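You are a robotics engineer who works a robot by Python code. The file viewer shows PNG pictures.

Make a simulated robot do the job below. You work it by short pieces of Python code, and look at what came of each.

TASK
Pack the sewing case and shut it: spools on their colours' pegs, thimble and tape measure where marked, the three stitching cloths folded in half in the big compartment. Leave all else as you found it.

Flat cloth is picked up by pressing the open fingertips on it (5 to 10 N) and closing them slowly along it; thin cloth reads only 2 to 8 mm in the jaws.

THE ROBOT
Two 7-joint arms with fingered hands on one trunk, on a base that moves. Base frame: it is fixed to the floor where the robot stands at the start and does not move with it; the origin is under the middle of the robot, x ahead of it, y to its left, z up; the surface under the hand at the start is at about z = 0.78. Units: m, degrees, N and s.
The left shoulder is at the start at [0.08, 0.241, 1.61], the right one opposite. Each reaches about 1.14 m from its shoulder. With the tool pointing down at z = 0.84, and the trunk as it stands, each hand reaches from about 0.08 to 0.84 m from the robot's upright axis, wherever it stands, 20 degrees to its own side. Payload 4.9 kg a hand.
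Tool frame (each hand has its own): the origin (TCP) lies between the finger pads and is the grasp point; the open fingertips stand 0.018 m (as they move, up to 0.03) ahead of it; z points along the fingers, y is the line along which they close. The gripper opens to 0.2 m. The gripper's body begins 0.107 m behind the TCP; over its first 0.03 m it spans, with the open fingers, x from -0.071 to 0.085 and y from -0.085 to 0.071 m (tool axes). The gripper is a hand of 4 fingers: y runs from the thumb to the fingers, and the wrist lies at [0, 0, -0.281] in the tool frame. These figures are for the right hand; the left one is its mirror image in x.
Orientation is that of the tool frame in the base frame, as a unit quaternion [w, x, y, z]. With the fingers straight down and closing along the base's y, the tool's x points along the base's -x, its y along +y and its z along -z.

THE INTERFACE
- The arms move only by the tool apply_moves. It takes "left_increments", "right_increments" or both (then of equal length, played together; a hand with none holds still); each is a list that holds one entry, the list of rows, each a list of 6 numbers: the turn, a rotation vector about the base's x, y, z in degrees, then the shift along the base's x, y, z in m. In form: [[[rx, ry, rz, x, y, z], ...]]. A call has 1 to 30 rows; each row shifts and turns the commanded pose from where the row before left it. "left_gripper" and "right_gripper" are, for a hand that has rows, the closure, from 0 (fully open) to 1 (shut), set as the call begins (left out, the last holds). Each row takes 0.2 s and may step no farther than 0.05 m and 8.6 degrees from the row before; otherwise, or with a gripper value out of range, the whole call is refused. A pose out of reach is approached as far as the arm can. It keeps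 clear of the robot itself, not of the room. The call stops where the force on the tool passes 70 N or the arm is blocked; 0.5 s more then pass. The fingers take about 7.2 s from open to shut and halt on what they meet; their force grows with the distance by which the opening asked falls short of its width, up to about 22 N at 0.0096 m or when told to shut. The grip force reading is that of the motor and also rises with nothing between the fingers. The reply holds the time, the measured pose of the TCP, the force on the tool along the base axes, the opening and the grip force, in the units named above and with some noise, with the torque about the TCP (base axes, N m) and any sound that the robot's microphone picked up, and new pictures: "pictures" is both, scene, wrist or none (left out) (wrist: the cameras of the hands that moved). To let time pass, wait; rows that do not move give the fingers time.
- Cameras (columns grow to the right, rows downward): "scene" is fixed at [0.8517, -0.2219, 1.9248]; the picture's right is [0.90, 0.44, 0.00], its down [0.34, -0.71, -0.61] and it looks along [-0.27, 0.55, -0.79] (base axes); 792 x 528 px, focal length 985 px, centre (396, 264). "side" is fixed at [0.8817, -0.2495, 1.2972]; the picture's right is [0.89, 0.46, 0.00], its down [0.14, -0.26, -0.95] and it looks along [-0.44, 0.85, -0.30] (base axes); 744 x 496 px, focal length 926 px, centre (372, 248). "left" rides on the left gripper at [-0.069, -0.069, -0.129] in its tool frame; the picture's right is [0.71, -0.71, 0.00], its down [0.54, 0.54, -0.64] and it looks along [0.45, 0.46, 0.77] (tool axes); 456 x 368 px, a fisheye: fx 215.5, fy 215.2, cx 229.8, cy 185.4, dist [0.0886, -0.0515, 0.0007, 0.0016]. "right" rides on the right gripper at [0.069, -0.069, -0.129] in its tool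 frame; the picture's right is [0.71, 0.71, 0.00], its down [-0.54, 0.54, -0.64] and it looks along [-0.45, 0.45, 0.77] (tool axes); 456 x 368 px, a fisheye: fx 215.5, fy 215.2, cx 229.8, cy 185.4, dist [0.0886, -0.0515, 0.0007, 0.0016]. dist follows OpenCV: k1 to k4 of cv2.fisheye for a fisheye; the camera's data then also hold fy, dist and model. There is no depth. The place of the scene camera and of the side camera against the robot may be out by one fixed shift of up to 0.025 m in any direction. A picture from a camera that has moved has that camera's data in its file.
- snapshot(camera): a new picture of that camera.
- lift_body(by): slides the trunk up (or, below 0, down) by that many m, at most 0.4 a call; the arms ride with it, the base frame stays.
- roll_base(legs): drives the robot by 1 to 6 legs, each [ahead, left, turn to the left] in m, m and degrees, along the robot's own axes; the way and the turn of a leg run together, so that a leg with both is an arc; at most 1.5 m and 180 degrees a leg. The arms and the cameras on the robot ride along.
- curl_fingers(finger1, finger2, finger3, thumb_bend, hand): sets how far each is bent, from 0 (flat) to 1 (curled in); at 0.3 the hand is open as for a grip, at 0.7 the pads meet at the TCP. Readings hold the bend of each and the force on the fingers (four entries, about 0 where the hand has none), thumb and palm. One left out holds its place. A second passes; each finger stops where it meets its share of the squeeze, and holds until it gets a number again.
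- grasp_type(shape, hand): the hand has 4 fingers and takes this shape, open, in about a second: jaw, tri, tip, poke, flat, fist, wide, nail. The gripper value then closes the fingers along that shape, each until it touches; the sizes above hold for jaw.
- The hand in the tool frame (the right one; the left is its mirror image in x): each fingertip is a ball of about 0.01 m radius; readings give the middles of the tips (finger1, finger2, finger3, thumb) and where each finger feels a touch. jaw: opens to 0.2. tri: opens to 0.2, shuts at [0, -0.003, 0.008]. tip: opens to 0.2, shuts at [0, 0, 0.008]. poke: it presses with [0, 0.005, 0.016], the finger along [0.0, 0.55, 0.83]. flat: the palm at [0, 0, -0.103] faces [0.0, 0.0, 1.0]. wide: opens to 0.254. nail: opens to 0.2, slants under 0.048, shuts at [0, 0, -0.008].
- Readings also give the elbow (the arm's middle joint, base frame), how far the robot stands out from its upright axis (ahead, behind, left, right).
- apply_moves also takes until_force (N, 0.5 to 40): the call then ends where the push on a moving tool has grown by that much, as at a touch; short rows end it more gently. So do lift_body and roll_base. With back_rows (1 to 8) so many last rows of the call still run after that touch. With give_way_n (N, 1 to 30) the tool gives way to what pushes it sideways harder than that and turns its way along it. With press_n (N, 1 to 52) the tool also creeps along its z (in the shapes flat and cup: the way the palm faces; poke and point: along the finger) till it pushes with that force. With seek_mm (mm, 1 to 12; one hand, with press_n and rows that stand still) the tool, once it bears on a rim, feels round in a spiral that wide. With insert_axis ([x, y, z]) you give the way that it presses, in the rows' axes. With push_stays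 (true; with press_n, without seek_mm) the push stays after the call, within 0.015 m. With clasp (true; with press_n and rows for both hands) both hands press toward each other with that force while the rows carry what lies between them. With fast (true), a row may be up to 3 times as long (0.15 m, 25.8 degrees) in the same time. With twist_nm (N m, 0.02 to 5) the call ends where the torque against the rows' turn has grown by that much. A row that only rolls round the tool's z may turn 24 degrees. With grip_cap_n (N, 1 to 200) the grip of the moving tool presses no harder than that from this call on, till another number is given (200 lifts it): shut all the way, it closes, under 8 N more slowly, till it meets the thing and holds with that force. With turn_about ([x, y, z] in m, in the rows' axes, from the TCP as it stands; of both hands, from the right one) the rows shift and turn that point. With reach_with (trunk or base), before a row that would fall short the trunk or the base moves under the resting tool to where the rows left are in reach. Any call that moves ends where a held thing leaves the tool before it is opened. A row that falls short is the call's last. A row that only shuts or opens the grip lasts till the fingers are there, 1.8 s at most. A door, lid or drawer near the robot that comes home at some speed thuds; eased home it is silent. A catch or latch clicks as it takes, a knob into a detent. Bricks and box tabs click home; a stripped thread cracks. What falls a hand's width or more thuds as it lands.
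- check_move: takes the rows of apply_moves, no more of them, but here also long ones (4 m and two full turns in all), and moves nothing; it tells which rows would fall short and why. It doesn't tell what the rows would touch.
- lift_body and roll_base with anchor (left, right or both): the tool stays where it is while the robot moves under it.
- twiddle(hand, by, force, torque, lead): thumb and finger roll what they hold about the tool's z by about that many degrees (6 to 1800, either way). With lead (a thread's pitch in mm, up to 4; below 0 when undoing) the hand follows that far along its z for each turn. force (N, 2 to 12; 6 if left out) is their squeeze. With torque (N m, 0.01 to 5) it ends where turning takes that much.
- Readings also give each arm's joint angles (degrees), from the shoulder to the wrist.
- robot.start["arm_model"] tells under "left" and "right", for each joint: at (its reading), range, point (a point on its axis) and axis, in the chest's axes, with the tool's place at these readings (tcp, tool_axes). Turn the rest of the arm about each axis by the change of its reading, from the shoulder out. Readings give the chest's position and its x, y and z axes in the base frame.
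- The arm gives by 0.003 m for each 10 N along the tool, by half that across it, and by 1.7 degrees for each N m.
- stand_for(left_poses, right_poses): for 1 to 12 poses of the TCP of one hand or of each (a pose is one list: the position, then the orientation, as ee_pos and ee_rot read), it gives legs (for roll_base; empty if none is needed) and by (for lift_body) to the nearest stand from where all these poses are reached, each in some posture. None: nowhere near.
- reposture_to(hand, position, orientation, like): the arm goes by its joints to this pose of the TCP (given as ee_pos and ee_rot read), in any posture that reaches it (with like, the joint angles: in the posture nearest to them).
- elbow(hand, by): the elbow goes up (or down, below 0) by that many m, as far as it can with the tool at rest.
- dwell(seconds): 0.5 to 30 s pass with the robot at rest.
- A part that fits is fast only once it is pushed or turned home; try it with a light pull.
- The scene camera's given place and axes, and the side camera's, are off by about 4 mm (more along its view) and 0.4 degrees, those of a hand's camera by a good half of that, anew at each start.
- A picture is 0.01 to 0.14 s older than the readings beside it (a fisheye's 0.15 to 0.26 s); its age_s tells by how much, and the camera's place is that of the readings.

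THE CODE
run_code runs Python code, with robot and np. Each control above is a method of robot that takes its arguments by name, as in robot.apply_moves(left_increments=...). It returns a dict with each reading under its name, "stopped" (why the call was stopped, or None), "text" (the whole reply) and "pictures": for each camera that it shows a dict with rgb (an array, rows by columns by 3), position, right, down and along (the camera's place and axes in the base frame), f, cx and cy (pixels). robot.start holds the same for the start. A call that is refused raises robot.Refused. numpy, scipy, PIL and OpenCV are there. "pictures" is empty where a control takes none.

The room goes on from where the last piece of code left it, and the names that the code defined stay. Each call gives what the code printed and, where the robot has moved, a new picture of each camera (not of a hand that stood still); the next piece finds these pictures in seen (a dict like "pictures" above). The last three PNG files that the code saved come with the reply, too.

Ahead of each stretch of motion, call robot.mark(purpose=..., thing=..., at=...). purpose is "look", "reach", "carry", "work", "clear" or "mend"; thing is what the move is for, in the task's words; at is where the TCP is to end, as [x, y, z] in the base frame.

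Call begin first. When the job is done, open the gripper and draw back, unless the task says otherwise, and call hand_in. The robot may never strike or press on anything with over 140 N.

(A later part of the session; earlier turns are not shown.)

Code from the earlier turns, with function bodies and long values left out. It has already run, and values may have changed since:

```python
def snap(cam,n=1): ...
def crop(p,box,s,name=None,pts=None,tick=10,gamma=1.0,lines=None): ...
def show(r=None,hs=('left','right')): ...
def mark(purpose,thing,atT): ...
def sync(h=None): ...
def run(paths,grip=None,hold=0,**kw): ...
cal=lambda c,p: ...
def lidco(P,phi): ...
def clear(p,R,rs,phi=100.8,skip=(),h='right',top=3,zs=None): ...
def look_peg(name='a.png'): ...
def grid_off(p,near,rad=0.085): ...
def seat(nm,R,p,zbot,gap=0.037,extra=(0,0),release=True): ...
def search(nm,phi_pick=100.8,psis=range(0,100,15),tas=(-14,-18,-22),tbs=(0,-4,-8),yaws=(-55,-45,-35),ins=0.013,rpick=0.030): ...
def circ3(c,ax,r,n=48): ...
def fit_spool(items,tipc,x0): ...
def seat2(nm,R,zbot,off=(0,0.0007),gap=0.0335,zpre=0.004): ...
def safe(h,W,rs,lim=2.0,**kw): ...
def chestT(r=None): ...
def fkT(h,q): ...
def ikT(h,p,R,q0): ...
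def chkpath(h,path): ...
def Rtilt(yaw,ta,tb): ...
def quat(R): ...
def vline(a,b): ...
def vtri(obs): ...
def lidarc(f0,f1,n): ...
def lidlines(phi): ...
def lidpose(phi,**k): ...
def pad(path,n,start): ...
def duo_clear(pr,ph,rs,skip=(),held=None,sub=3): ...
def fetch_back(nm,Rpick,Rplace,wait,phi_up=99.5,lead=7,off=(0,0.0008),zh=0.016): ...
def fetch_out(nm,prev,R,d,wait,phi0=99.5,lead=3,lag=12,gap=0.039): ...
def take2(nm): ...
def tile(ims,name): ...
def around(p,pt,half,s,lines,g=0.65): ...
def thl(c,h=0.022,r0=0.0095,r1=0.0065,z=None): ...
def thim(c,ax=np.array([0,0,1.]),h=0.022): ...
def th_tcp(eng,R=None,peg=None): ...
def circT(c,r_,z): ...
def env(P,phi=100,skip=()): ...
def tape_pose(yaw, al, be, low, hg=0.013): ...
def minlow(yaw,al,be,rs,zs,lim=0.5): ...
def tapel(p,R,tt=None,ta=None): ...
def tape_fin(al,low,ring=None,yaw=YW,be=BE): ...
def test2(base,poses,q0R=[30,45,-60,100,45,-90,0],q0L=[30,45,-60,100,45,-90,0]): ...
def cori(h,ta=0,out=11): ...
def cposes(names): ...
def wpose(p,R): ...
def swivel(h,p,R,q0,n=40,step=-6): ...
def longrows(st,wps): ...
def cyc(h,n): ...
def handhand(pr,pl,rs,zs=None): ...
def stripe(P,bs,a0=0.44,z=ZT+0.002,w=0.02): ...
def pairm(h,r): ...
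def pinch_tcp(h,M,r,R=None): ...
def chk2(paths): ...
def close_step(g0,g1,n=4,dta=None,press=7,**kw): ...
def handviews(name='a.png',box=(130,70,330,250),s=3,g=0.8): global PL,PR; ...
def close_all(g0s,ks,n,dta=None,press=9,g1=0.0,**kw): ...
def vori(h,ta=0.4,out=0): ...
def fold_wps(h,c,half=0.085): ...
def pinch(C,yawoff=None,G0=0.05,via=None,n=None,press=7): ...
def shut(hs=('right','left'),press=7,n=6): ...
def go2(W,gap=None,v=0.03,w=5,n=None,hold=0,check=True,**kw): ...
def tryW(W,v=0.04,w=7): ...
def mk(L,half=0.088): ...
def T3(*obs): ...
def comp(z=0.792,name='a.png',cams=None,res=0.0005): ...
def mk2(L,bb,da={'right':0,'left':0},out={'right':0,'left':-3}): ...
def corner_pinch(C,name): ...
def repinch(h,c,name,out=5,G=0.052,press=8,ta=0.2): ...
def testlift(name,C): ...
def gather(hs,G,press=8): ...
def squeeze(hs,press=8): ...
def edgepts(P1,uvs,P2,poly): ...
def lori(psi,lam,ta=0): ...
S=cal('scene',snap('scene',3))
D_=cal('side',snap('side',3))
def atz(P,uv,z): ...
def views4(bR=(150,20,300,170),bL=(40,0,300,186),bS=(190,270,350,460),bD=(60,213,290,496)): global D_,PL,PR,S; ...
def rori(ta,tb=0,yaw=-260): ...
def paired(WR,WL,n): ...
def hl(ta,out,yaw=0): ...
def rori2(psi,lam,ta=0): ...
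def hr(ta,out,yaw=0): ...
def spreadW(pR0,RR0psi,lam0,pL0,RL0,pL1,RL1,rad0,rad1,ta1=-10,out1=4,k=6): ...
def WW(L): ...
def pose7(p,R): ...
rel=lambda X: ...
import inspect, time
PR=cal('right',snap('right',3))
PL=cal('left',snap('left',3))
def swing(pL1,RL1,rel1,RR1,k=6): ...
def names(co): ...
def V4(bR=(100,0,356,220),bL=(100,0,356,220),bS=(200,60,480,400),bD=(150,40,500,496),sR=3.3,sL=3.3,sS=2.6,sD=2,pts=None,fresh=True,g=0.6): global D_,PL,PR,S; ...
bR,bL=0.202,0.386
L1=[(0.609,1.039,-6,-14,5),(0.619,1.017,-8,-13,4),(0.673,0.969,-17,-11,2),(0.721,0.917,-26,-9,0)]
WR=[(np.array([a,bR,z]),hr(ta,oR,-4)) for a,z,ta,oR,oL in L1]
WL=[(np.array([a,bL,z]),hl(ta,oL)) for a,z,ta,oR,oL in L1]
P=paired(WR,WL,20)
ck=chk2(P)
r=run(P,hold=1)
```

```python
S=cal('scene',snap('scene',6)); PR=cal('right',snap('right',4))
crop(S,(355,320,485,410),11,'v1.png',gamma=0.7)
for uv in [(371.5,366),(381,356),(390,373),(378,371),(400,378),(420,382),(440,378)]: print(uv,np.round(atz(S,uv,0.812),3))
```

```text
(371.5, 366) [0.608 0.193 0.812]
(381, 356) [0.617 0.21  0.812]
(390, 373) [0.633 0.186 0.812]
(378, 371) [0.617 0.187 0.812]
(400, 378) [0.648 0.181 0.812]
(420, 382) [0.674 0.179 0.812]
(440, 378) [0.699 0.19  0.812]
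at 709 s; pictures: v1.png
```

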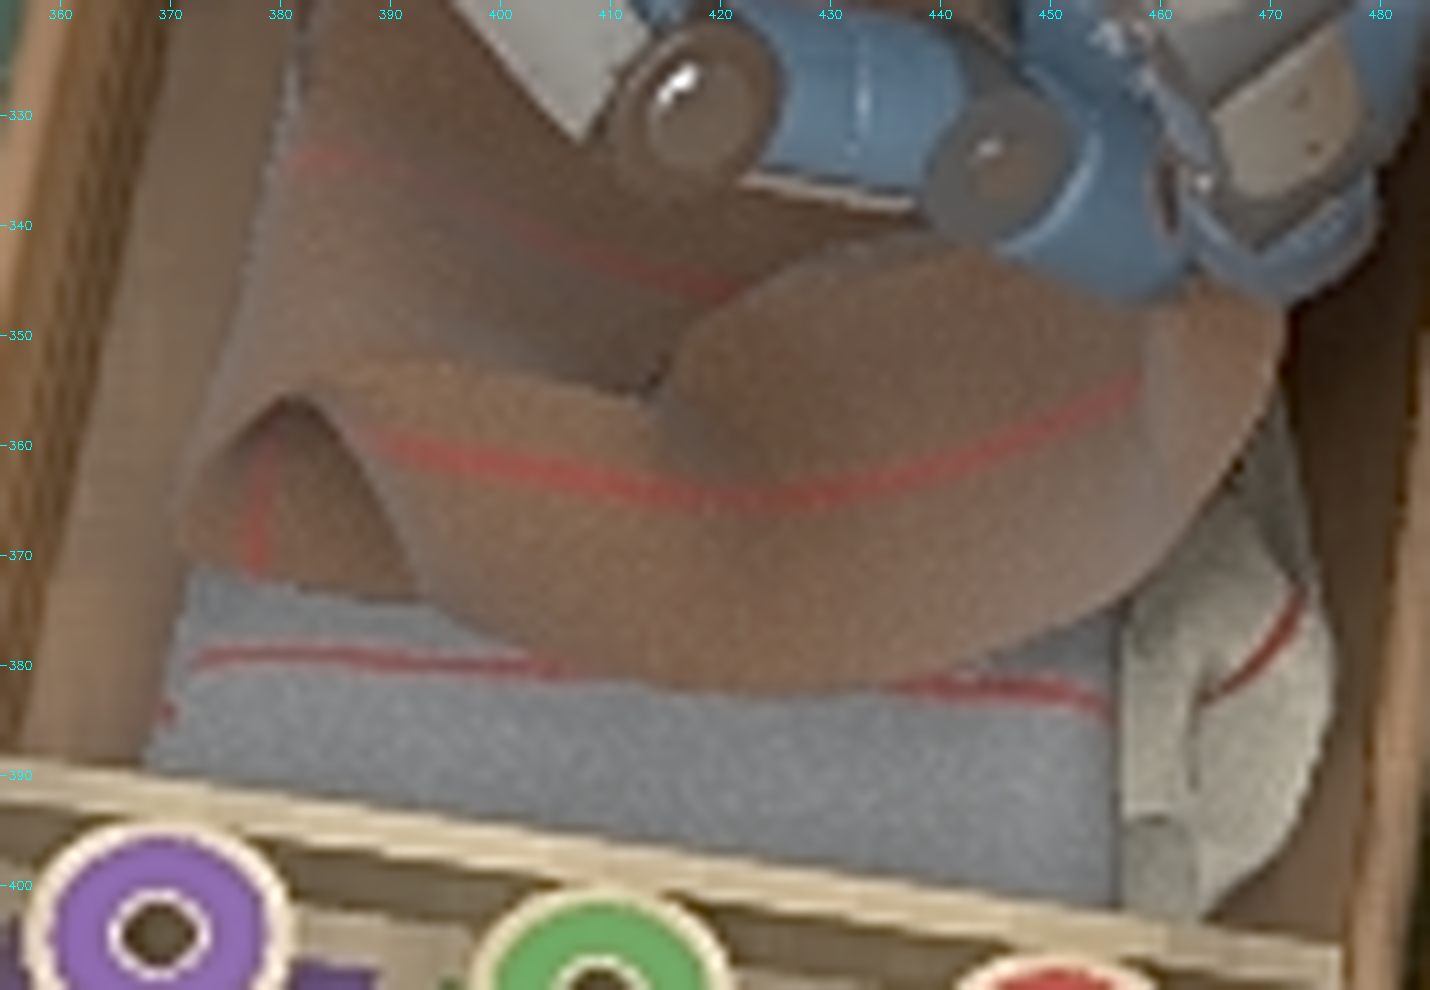

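```python
sync()
for yw,oR,oL in [(-22,-20,10),(-26,-20,12),(-30,-18,10)]:
    WR=[(np.array([0.676,0.201,0.975]),hr(-17,-12,-8)),(np.array([0.630,0.200,1.030]),hr(-9,oR+3,yw+6)),(np.array([0.614,0.200,1.062]),hr(-6,oR,yw))]
    WL=[(np.array([0.676,0.385,0.973]),hl(-17,3)),(np.array([0.630,0.384,1.026]),hl(-9,oL-3)),(np.array([0.614,0.383,1.058]),hl(-6,oL))]
    P=paired(WR,WL,15); print(yw,chk2(P)[:200],handhand(P['right'],P['left'],[0.012]*4))
```

```text
-22 every row is in reach 28.8
-26 every row is in reach 28.9
-30 every row is in reach 28.9
at 709 s; pictures: scene, side
```

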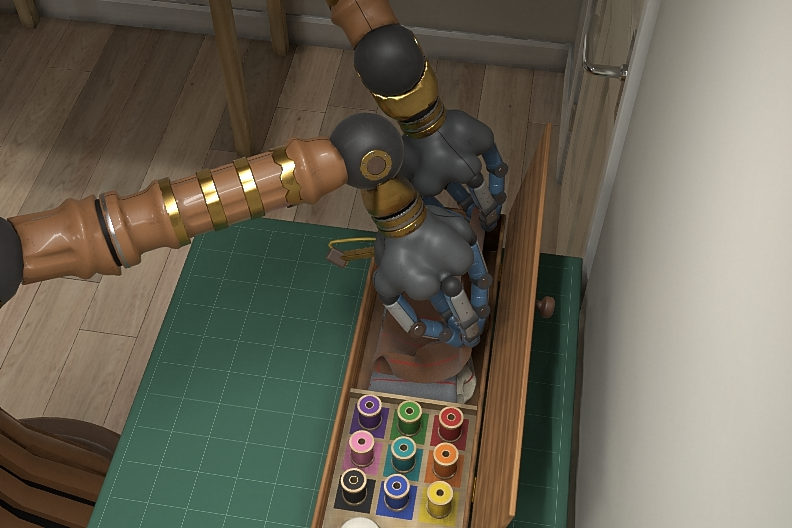

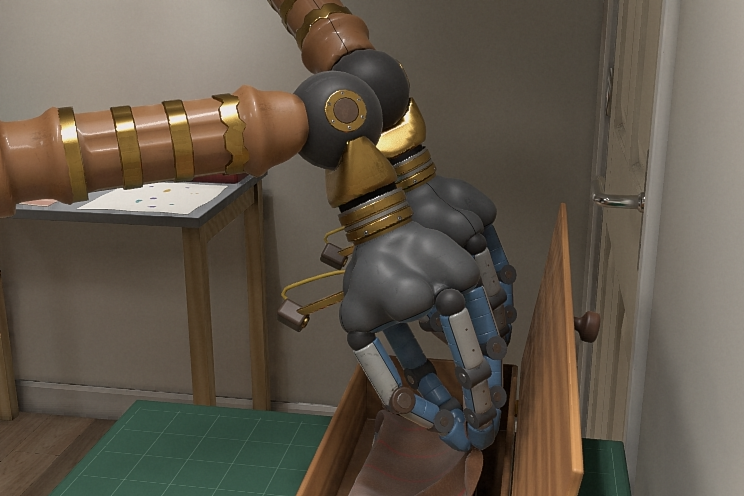

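```python
yw,oR,oL=-26,-20,12
WR=[(np.array([0.676,0.201,0.975]),hr(-17,-12,-8)),(np.array([0.630,0.200,1.028]),hr(-9,oR+3,yw+6)),(np.array([0.614,0.200,1.056]),hr(-6,oR,yw))]
WL=[(np.array([0.676,0.385,0.973]),hl(-17,3)),(np.array([0.630,0.384,1.023]),hl(-9,oL-3)),(np.array([0.614,0.383,1.050]),hl(-6,oL))]
P=paired(WR,WL,15); ck=chk2(P); assert ck.startswith('every')
mark('mend','brown stitching cloth: lift it to free its tucked corner',WR[-1][0])
r=run(P); show(r)
time.sleep(2.5)
V4(bR=(130,20,420,200),bL=(60,20,330,200),bS=(330,200,500,410),bD=(300,220,520,496),sR=3.2,sL=3.2,sS=4.4,sD=3.3)
```

```text
t 712.0 stopped None base [-0.0014, 0.0102, 22.6] chest z 1.5304 
  left [0.6138 0.383  1.0501] zax [ 0.11  -0.2   -0.974] F [-0.2 -2.1 -3.4] gap 0.0 gf 22.0 ff [0.0, 0.0, 0.1, 0.1, 0.0, 0.0] q [  57.   94. -121.  105.   91.  -47.   -6.] elb [0.29 0.64 1.54]
  right [0.6144 0.1999 1.0558] zax [ 0.106 -0.343 -0.933] F [-1.9 -1.6 -2.7] gap 0.0 gf 22.2 ff [0.1, 0.0, 0.0, 0.1, 0.0, 0.0] q [ -66.   44.   43.   76.  -52. -110.    2.] elb [0.23 0.09 1.23]
at 714 s; pictures: scene, right, left, side, v1.png, v2.png
```

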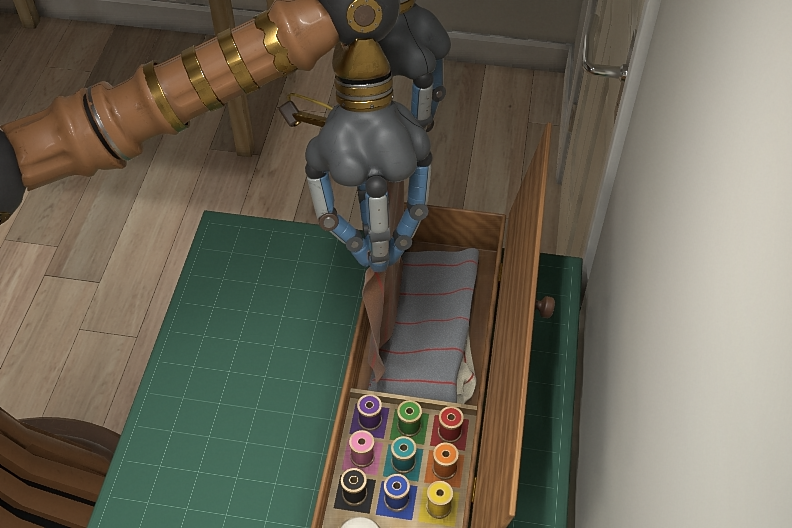

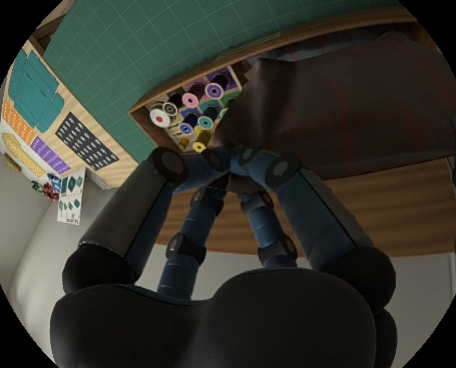

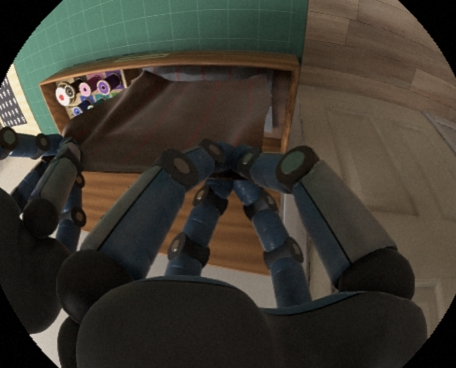

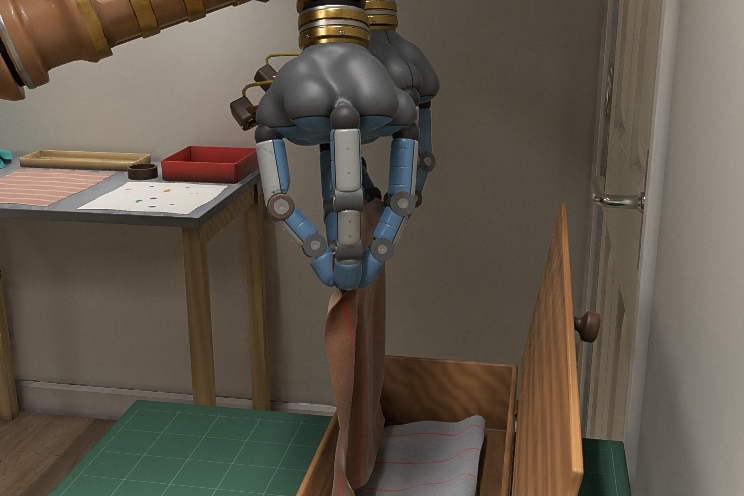

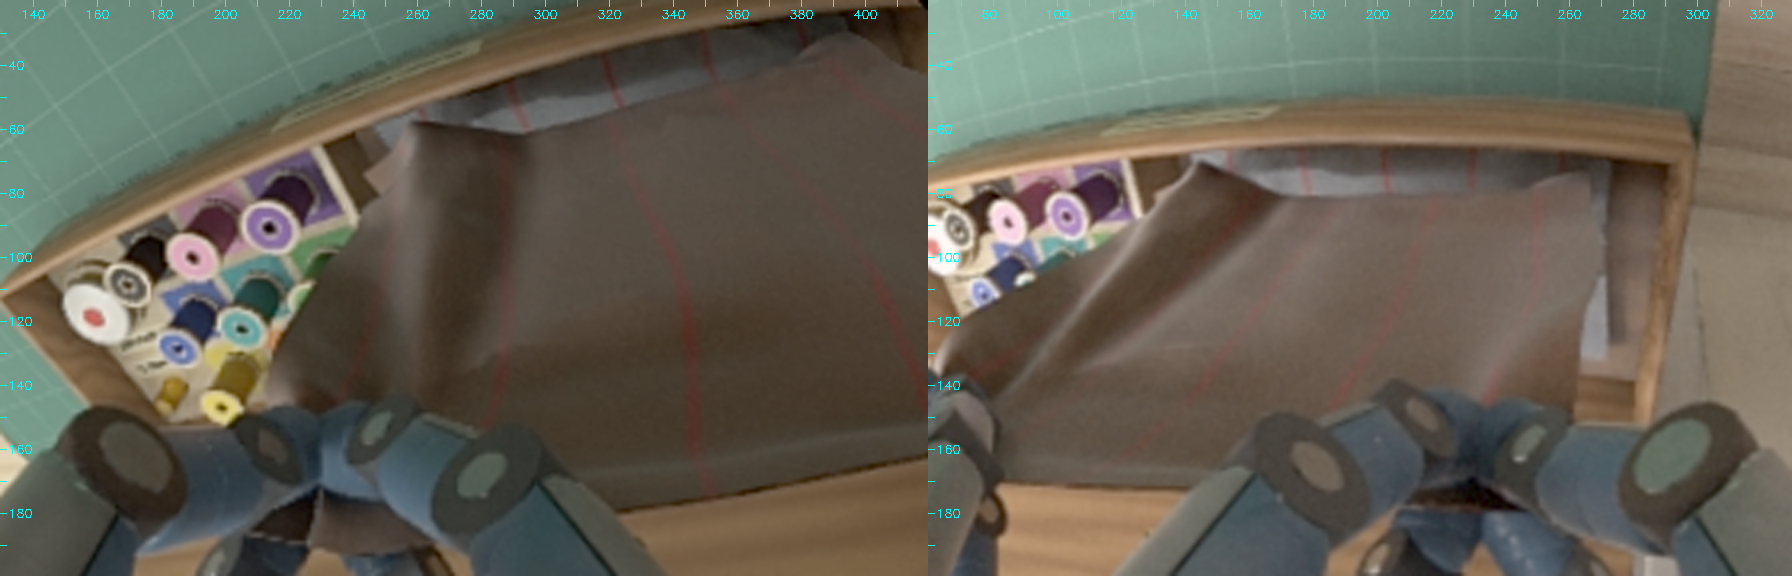

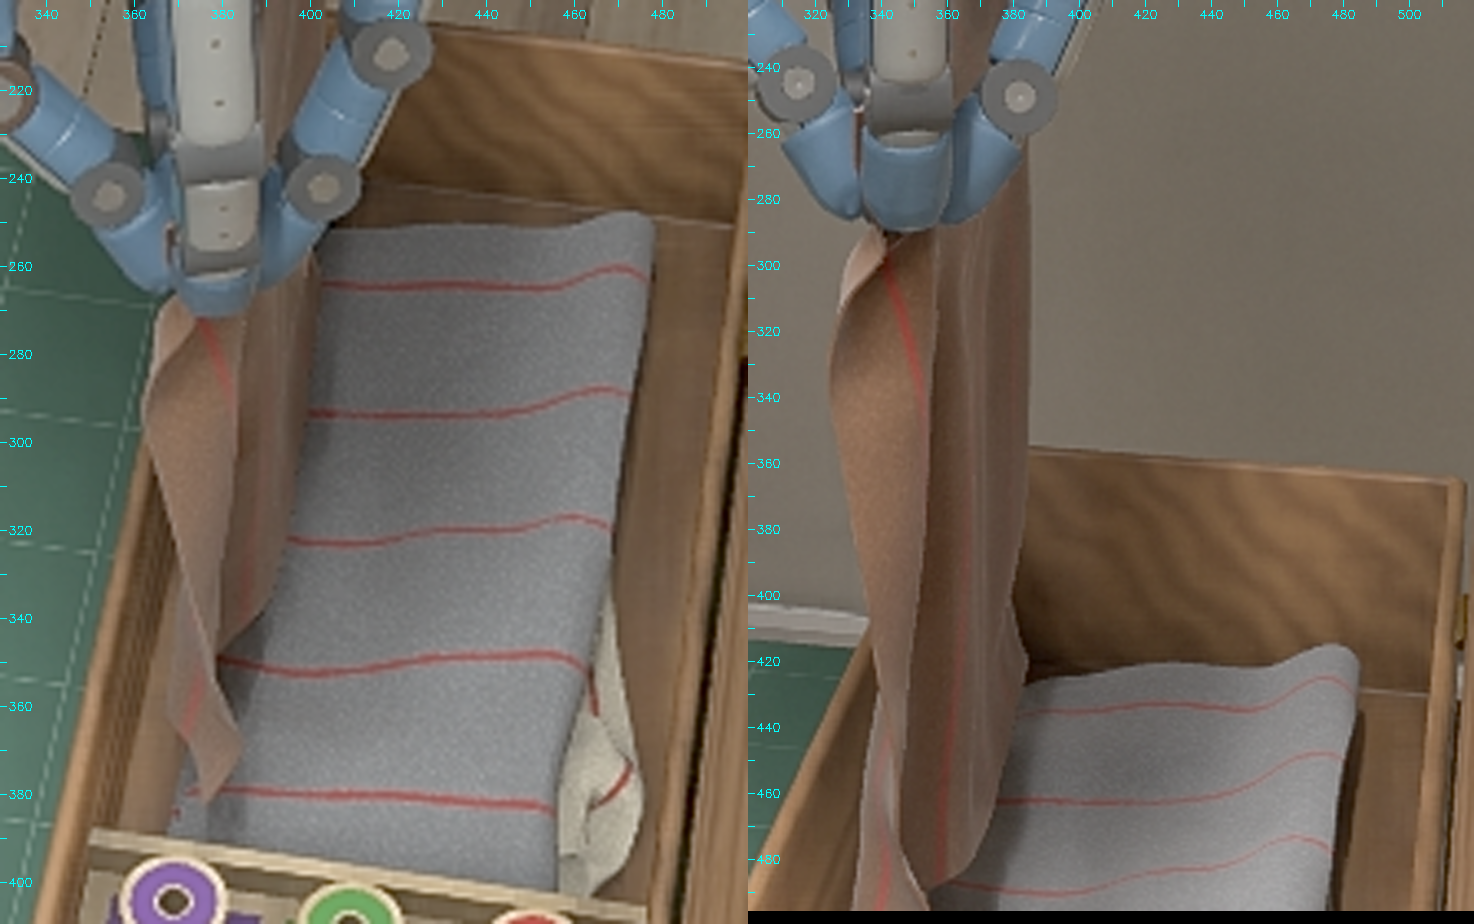

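```python
V4(bR=(230,40,320,110),bL=(120,55,200,110),bS=(355,320,405,395),bD=(320,400,400,496),sR=10,sL=10,sS=11,sD=8)
a1=T3((S,(376.7,382.3)),(PR,(243.5,73.5)))
a2=T3((S,(367.5,361)),(PR,(259,57.3)),(PL,(145,70.5)))
a3=T3((PR,(291,61.3)),(PL,(168,80.5)))
a4=T3((PR,(394,29)),(PL,(266,73)))
a5=T3((PR,(352,47.5)),(PL,(221,80.5)))
```

```text
[0.6207 0.1556 0.8356] [[-0.7  0.2]
 [ 0.4  0.4]]
[0.6037 0.1875 0.8328] [[-0.  -0.2]
 [-0.7 -0. ]
 [ 0.5  0.2]]
[0.6212 0.2328 0.8412] [[-0.2 -0.5]
 [ 0.   0.5]]
[0.6077 0.3916 0.8262] [[-0.2 -0.7]
 [-0.   0.7]]
[0.623  0.3221 0.8348] [[-0.3 -1.1]
 [-0.   1. ]]
at 714 s; pictures: v1.png, v2.png
```

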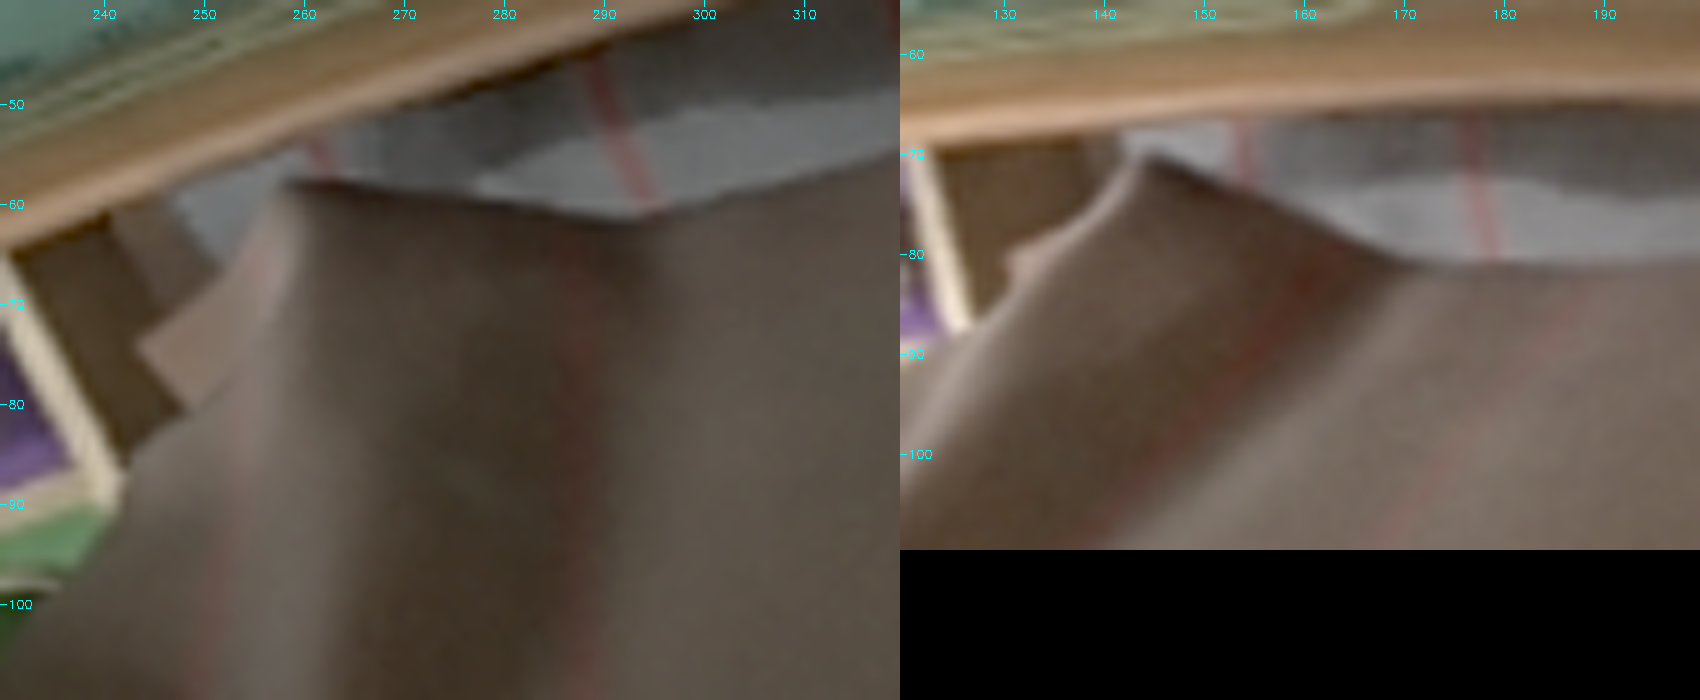

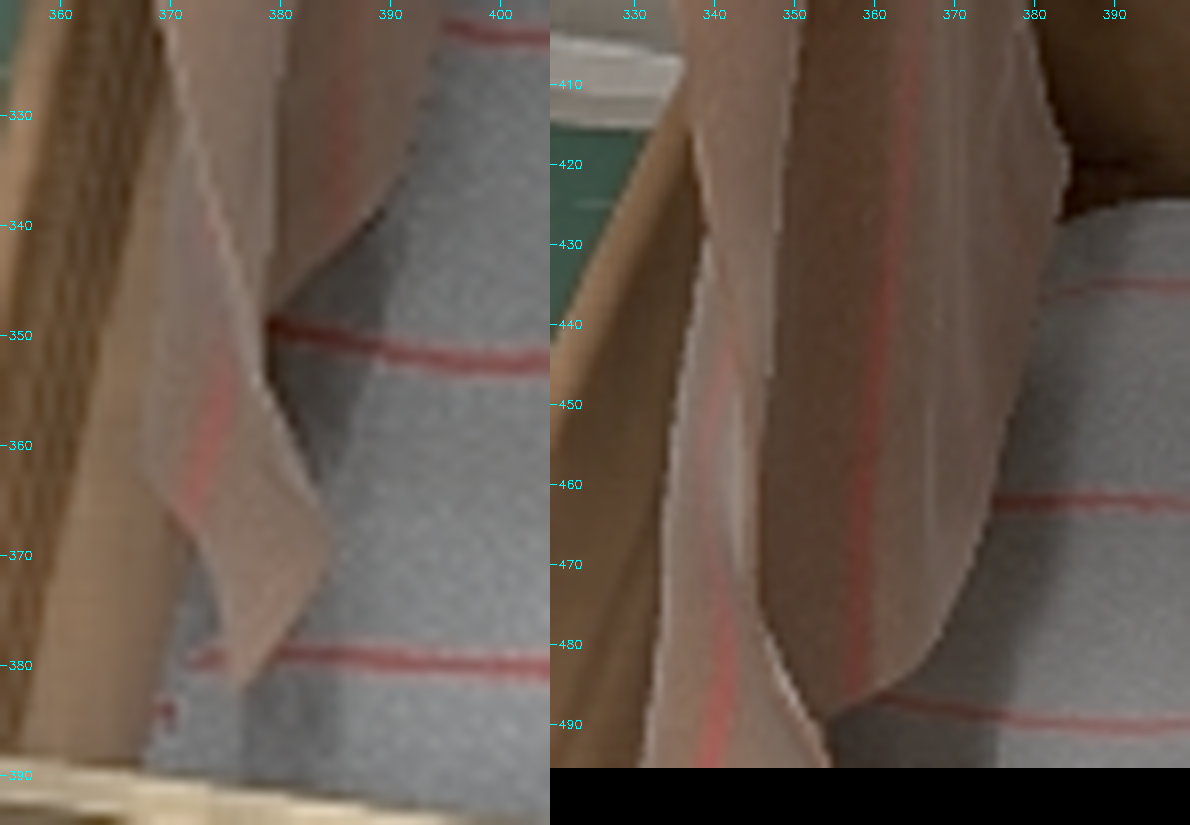

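```python
sync()
bR,bL=0.206,0.389
L1=[(0.607,1.041,-7,-20,12,-26),(0.611,1.030,-9,-20,12,-26),(0.635,1.019,-13,-19,11,-26),(0.681,0.971,-20,-16,7,-22),(0.722,0.917,-27,-12,3,-12)]
WR=[(np.array([a,bR,z]),hr(ta,oR,yw)) for a,z,ta,oR,oL,yw in L1]; WL=[(np.array([a,bL,z+0.001]),hl(ta,oL)) for a,z,ta,oR,oL,yw in L1]
for a_,b_ in zip(WR,WL): print(np.round(a_[0],3),clear(*a_,0.011,top=1),clear(*b_,0.011,h='left',top=1),handhand([a_],[b_],[0.011]*4))
P=paired(WR,WL,19); ck=chk2(P); print(ck); assert ck.startswith('every')
mark('work','brown stitching cloth (lay and fold)',WR[-1][0])
r=run(P,hold=1); show(r)
time.sleep(1)
V4(bR=(150,0,440,200),bL=(40,0,330,220),bS=(340,290,500,420),bD=(300,350,550,496),sR=3,sL=3,sS=6,sD=3.4)
```

```text
[0.607 0.206 1.041] [(131.8, 'lid', 1, -0.046)] [(143.5, 'lid', 2, -0.046)] 33.2
[0.611 0.206 1.03 ] [(127.8, 'lid', 1, -0.046)] [(139.4, 'lid', 2, -0.046)] 33.3
[0.635 0.206 1.019] [(106.3, 'lid', 1, -0.046)] [(117.7, 'lid', 2, -0.046)] 33.4
[0.681 0.206 0.971] [(61.2, 'lid', 1, -0.046)] [(70.0, 'lid', 2, -0.011)] 32.2
[0.722 0.206 0.917] [(19.1, 'lid', 1, -0.011)] [(23.2, 'lid', 2, -0.011)] 30.2
every row is in reach
t 718.5 stopped None base [-0.0014, 0.0103, 22.6] chest z 1.5303 
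  left [0.7222 0.3893 0.9184] zax [ 0.448 -0.058 -0.892] F [-0.8 -3.   0.4] gap 0.0 gf 22.4 ff [0.0, 0.1, 0.2, 0.0, 0.0, 0.1] q [  51.   77. -125.   91.   48.  -37.   16.] elb [0.32 0.6  1.41]
  right [0.7218 0.2058 0.9167] zax [ 0.445 -0.203 -0.872] F [-2.3  0.2 -1.1] gap 0.0 gf 21.5 ff [0.0, 0.1, 0.0, 0.1, 0.1, 0.0] q [-59.  36.  39.  63. -46. -76.   1.] elb [0.25 0.03 1.19]
at 719 s; pictures: scene, right, left, side, v1.png, v2.png
```

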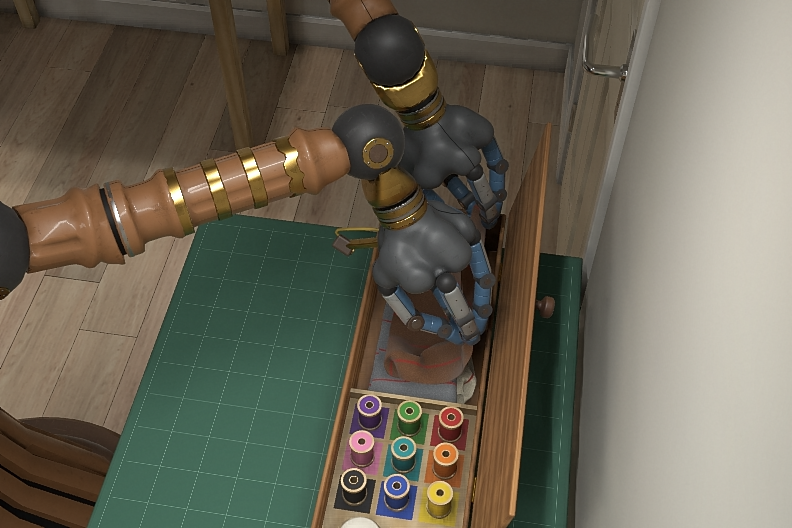

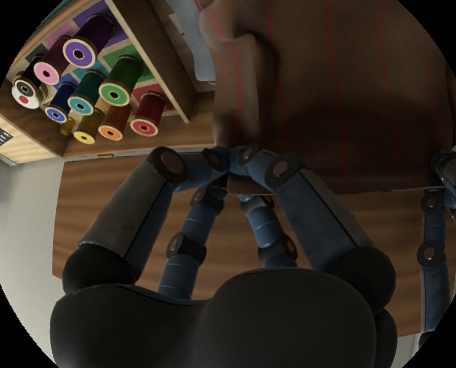

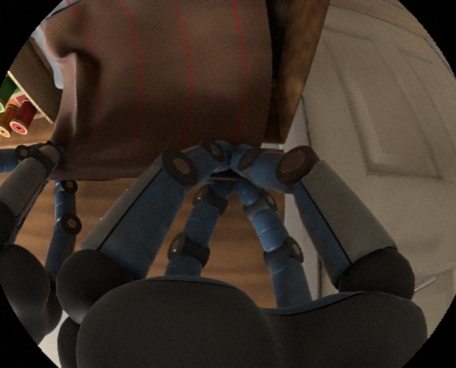

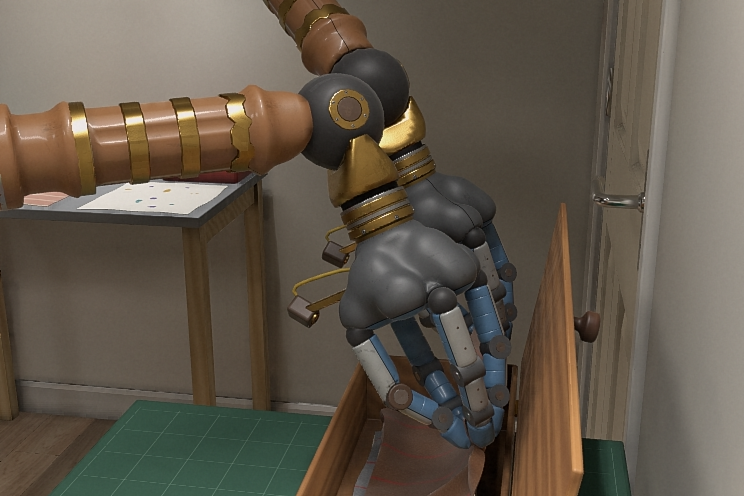

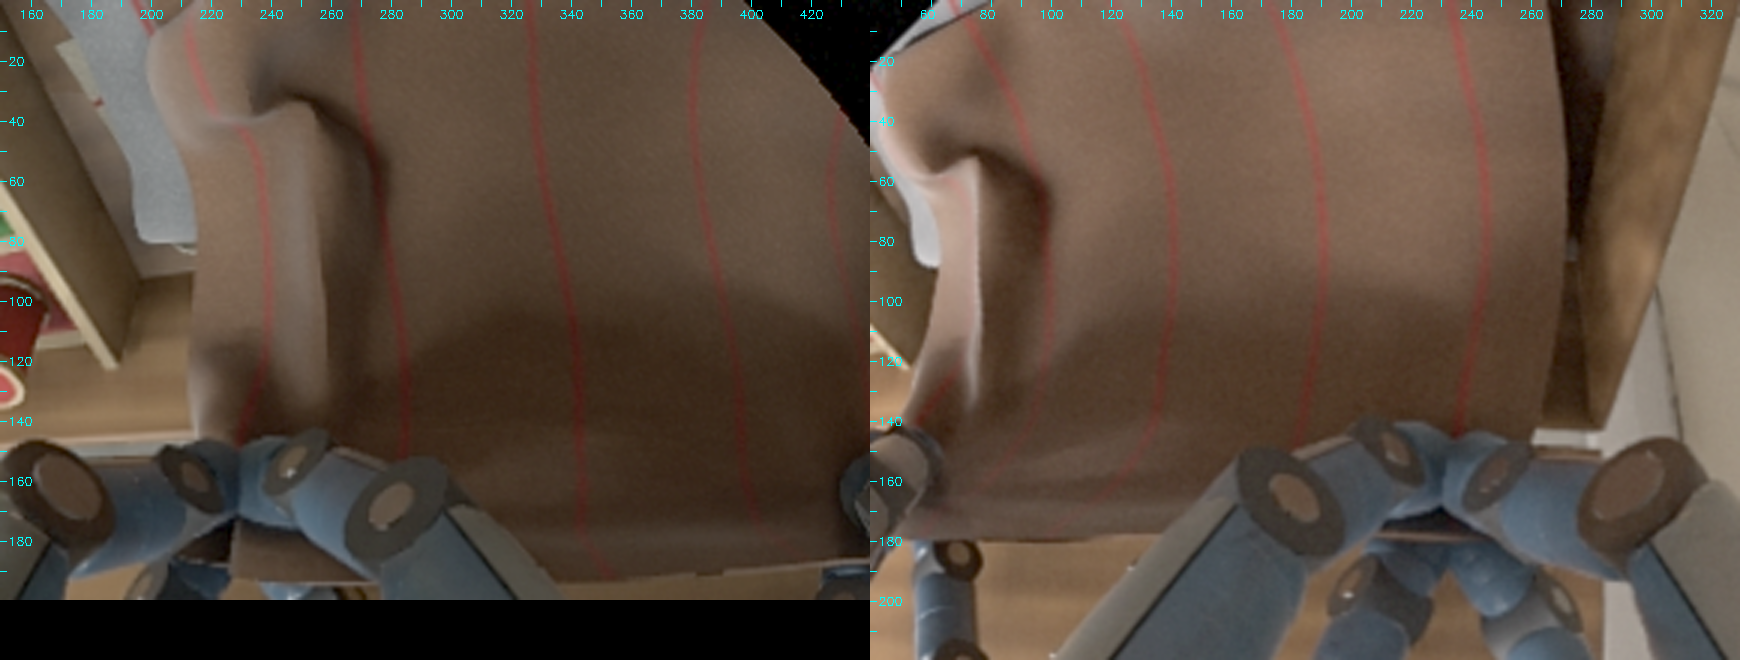

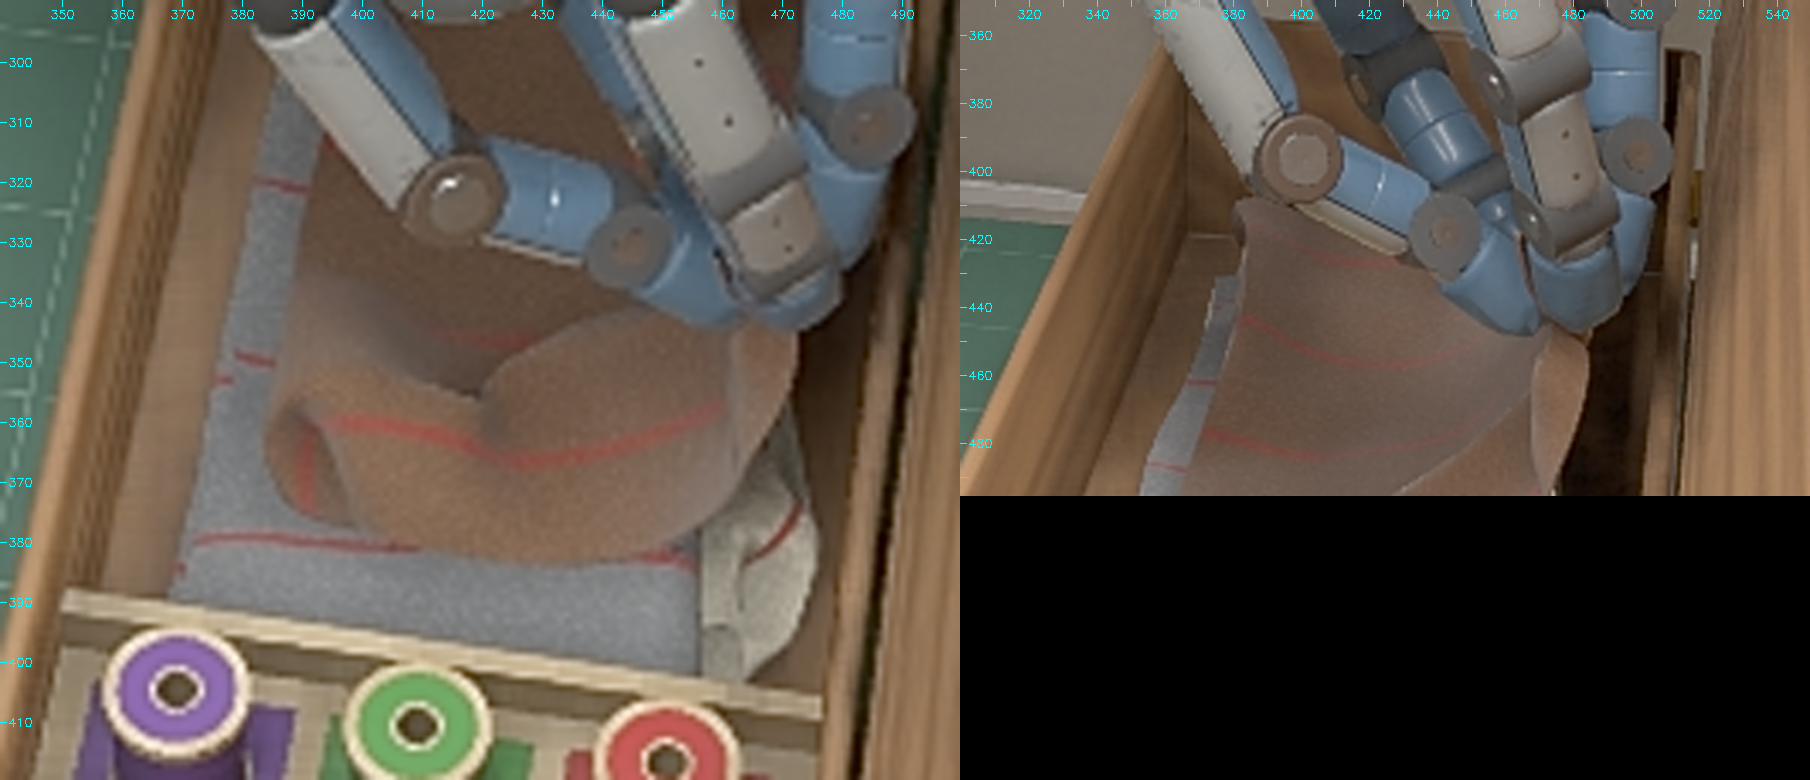

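```python
for uv in [(393,313),(389,332),(385.5,352),(384,365),(398,377),(408,380)]: print('S',uv,np.round(atz(S,uv,0.811),3))
for uv in [(381.5,409),(383,430),(381,445),(372,478),(367,494)]: print('D',uv,np.round(atz(D_,uv,0.811),3))
for uv in [(268,10),(272,55),(271,90)]: print('L',uv,np.round(atz(PL,uv,0.812),3))
for bL_,oL in [(0.379,-9),(0.383,-6),(0.385,-6),(0.383,-3),(0.387,-3)]:
    pl=(np.array([0.661,bL_,0.837]),hl(-1,oL)); pr=(np.array([0.667,bL_-0.182,0.845]),hr(-1,-9-oL,-4))
    print(bL_,oL,clear(*pl,0.023,h='left',top=2),clear(*pr,0.023,top=2),handhand([pr],[pl],[0.023]*4))
```

```text
S (393, 313) [0.621 0.282 0.811]
S (389, 332) [0.621 0.25  0.811]
S (385.5, 352) [0.622 0.218 0.811]
S (384, 365) [0.623 0.198 0.811]
S (398, 377) [0.645 0.183 0.811]
S (408, 380) [0.658 0.18  0.811]
D (381.5, 409) [0.609 0.417 0.811]
D (383, 430) [0.619 0.37  0.811]
D (381, 445) [0.623 0.338 0.811]
D (372, 478) [0.625 0.274 0.811]
D (367, 494) [0.625 0.245 0.811]
L (268, 10) [0.648 0.412 0.812]
L (272, 55) [0.692 0.42  0.812]
L (271, 90) [0.735 0.424 0.812]
0.379 -9 [(7.4, 'lwall', 3, -0.032), (12.5, 'front', 0, -0.046)] [(15.8, 'div', 2, -0.01), (22.5, 'front', 3, -0.046)] 28.4
0.383 -6 [(1.3, 'lwall', 3, -0.032), (13.3, 'front', 0, -0.046)] [(20.6, 'div', 2, -0.01), (23.8, 'front', 3, -0.046)] 26.8
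0.385 -6 [(-0.5, 'lwall', 3, -0.032), (13.3, 'front', 0, -0.046)] [(22.3, 'div', 2, -0.01), (23.8, 'front', 3, -0.046)] 26.8
0.383 -3 [(-1.0, 'lwall', 3, -0.032), (14.3, 'front', 0, -0.046)] [(22.0, 'div', 2, -0.01), (24.9, 'front', 0, -0.046)] 26.0
0.387 -3 [(-4.8, 'lwall', 3, -0.032), (14.3, 'front', 0, -0.046)] [(24.9, 'front', 0, -0.046), (25.4, 'div', 2, -0.01)] 26.0
at 719 s; pictures: none, as the robot has not moved
```

```python
sync()
WR=[(np.array([0.710,0.204,0.897]),hr(-20,-9,-9)),(np.array([0.683,0.201,0.871]),hr(-10,-4,-6)),(np.array([0.665,0.198,0.846]),hr(-1,-1,-3))]
WL=[(np.array([0.709,0.386,0.896]),hl(-20,0)),(np.array([0.679,0.383,0.866]),hl(-10,-5)),(np.array([0.659,0.380,0.837]),hl(-1,-9))]
P=paired(WR,WL,11); ck=chk2(P); print(ck,min(clear(*a_,0.012,top=1)[0] for a_ in P['right']),min(clear(*b_,0.012,h='left',top=1)[0] for b_ in P['left']),handhand(P['right'],P['left'],[0.012]*4)); assert ck.startswith('every')
mark('work','brown stitching cloth (fold in half)',WR[-1][0])
r=run(P,hold=1); show(r)
time.sleep(0.5)
V4(bR=(130,0,440,260),bL=(20,0,330,260),bS=(340,220,520,430),bD=(300,300,550,496),sR=2.8,sL=2.8,sS=4.4,sD=3.6)
```

```text
every row is in reach (19.0, 'lid', 1, -0.011) (13.6, 'lwall', 3, -0.032) 26.0
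t 721.5 stopped None base [-0.0014, 0.0102, 22.6] chest z 1.5297 
  left [0.6587 0.3796 0.8376] zax [ 0.019  0.159 -0.987] F [ 1.5 -2.  -1.1] gap 0.0 gf 21.7 ff [0.0, 0.1, 0.1, 0.0, 0.0, 0.0] q [  37.   74. -126.   76.   70.  -58.    4.] elb [0.39 0.52 1.38]
  right [0.6658 0.1987 0.8467] zax [ 0.024 -0.015 -1.   ] F [-0.3  0.7 -0.4] gap 0.0 gf 21.7 ff [0.1, 0.1, 0.0, 0.0, 0.1, 0.1] q [-54.  39.  47.  56. -29. -84. -20.] elb [0.28 0.03 1.2 ]
at 722 s; pictures: scene, right, left, side, v1.png, v2.png
```

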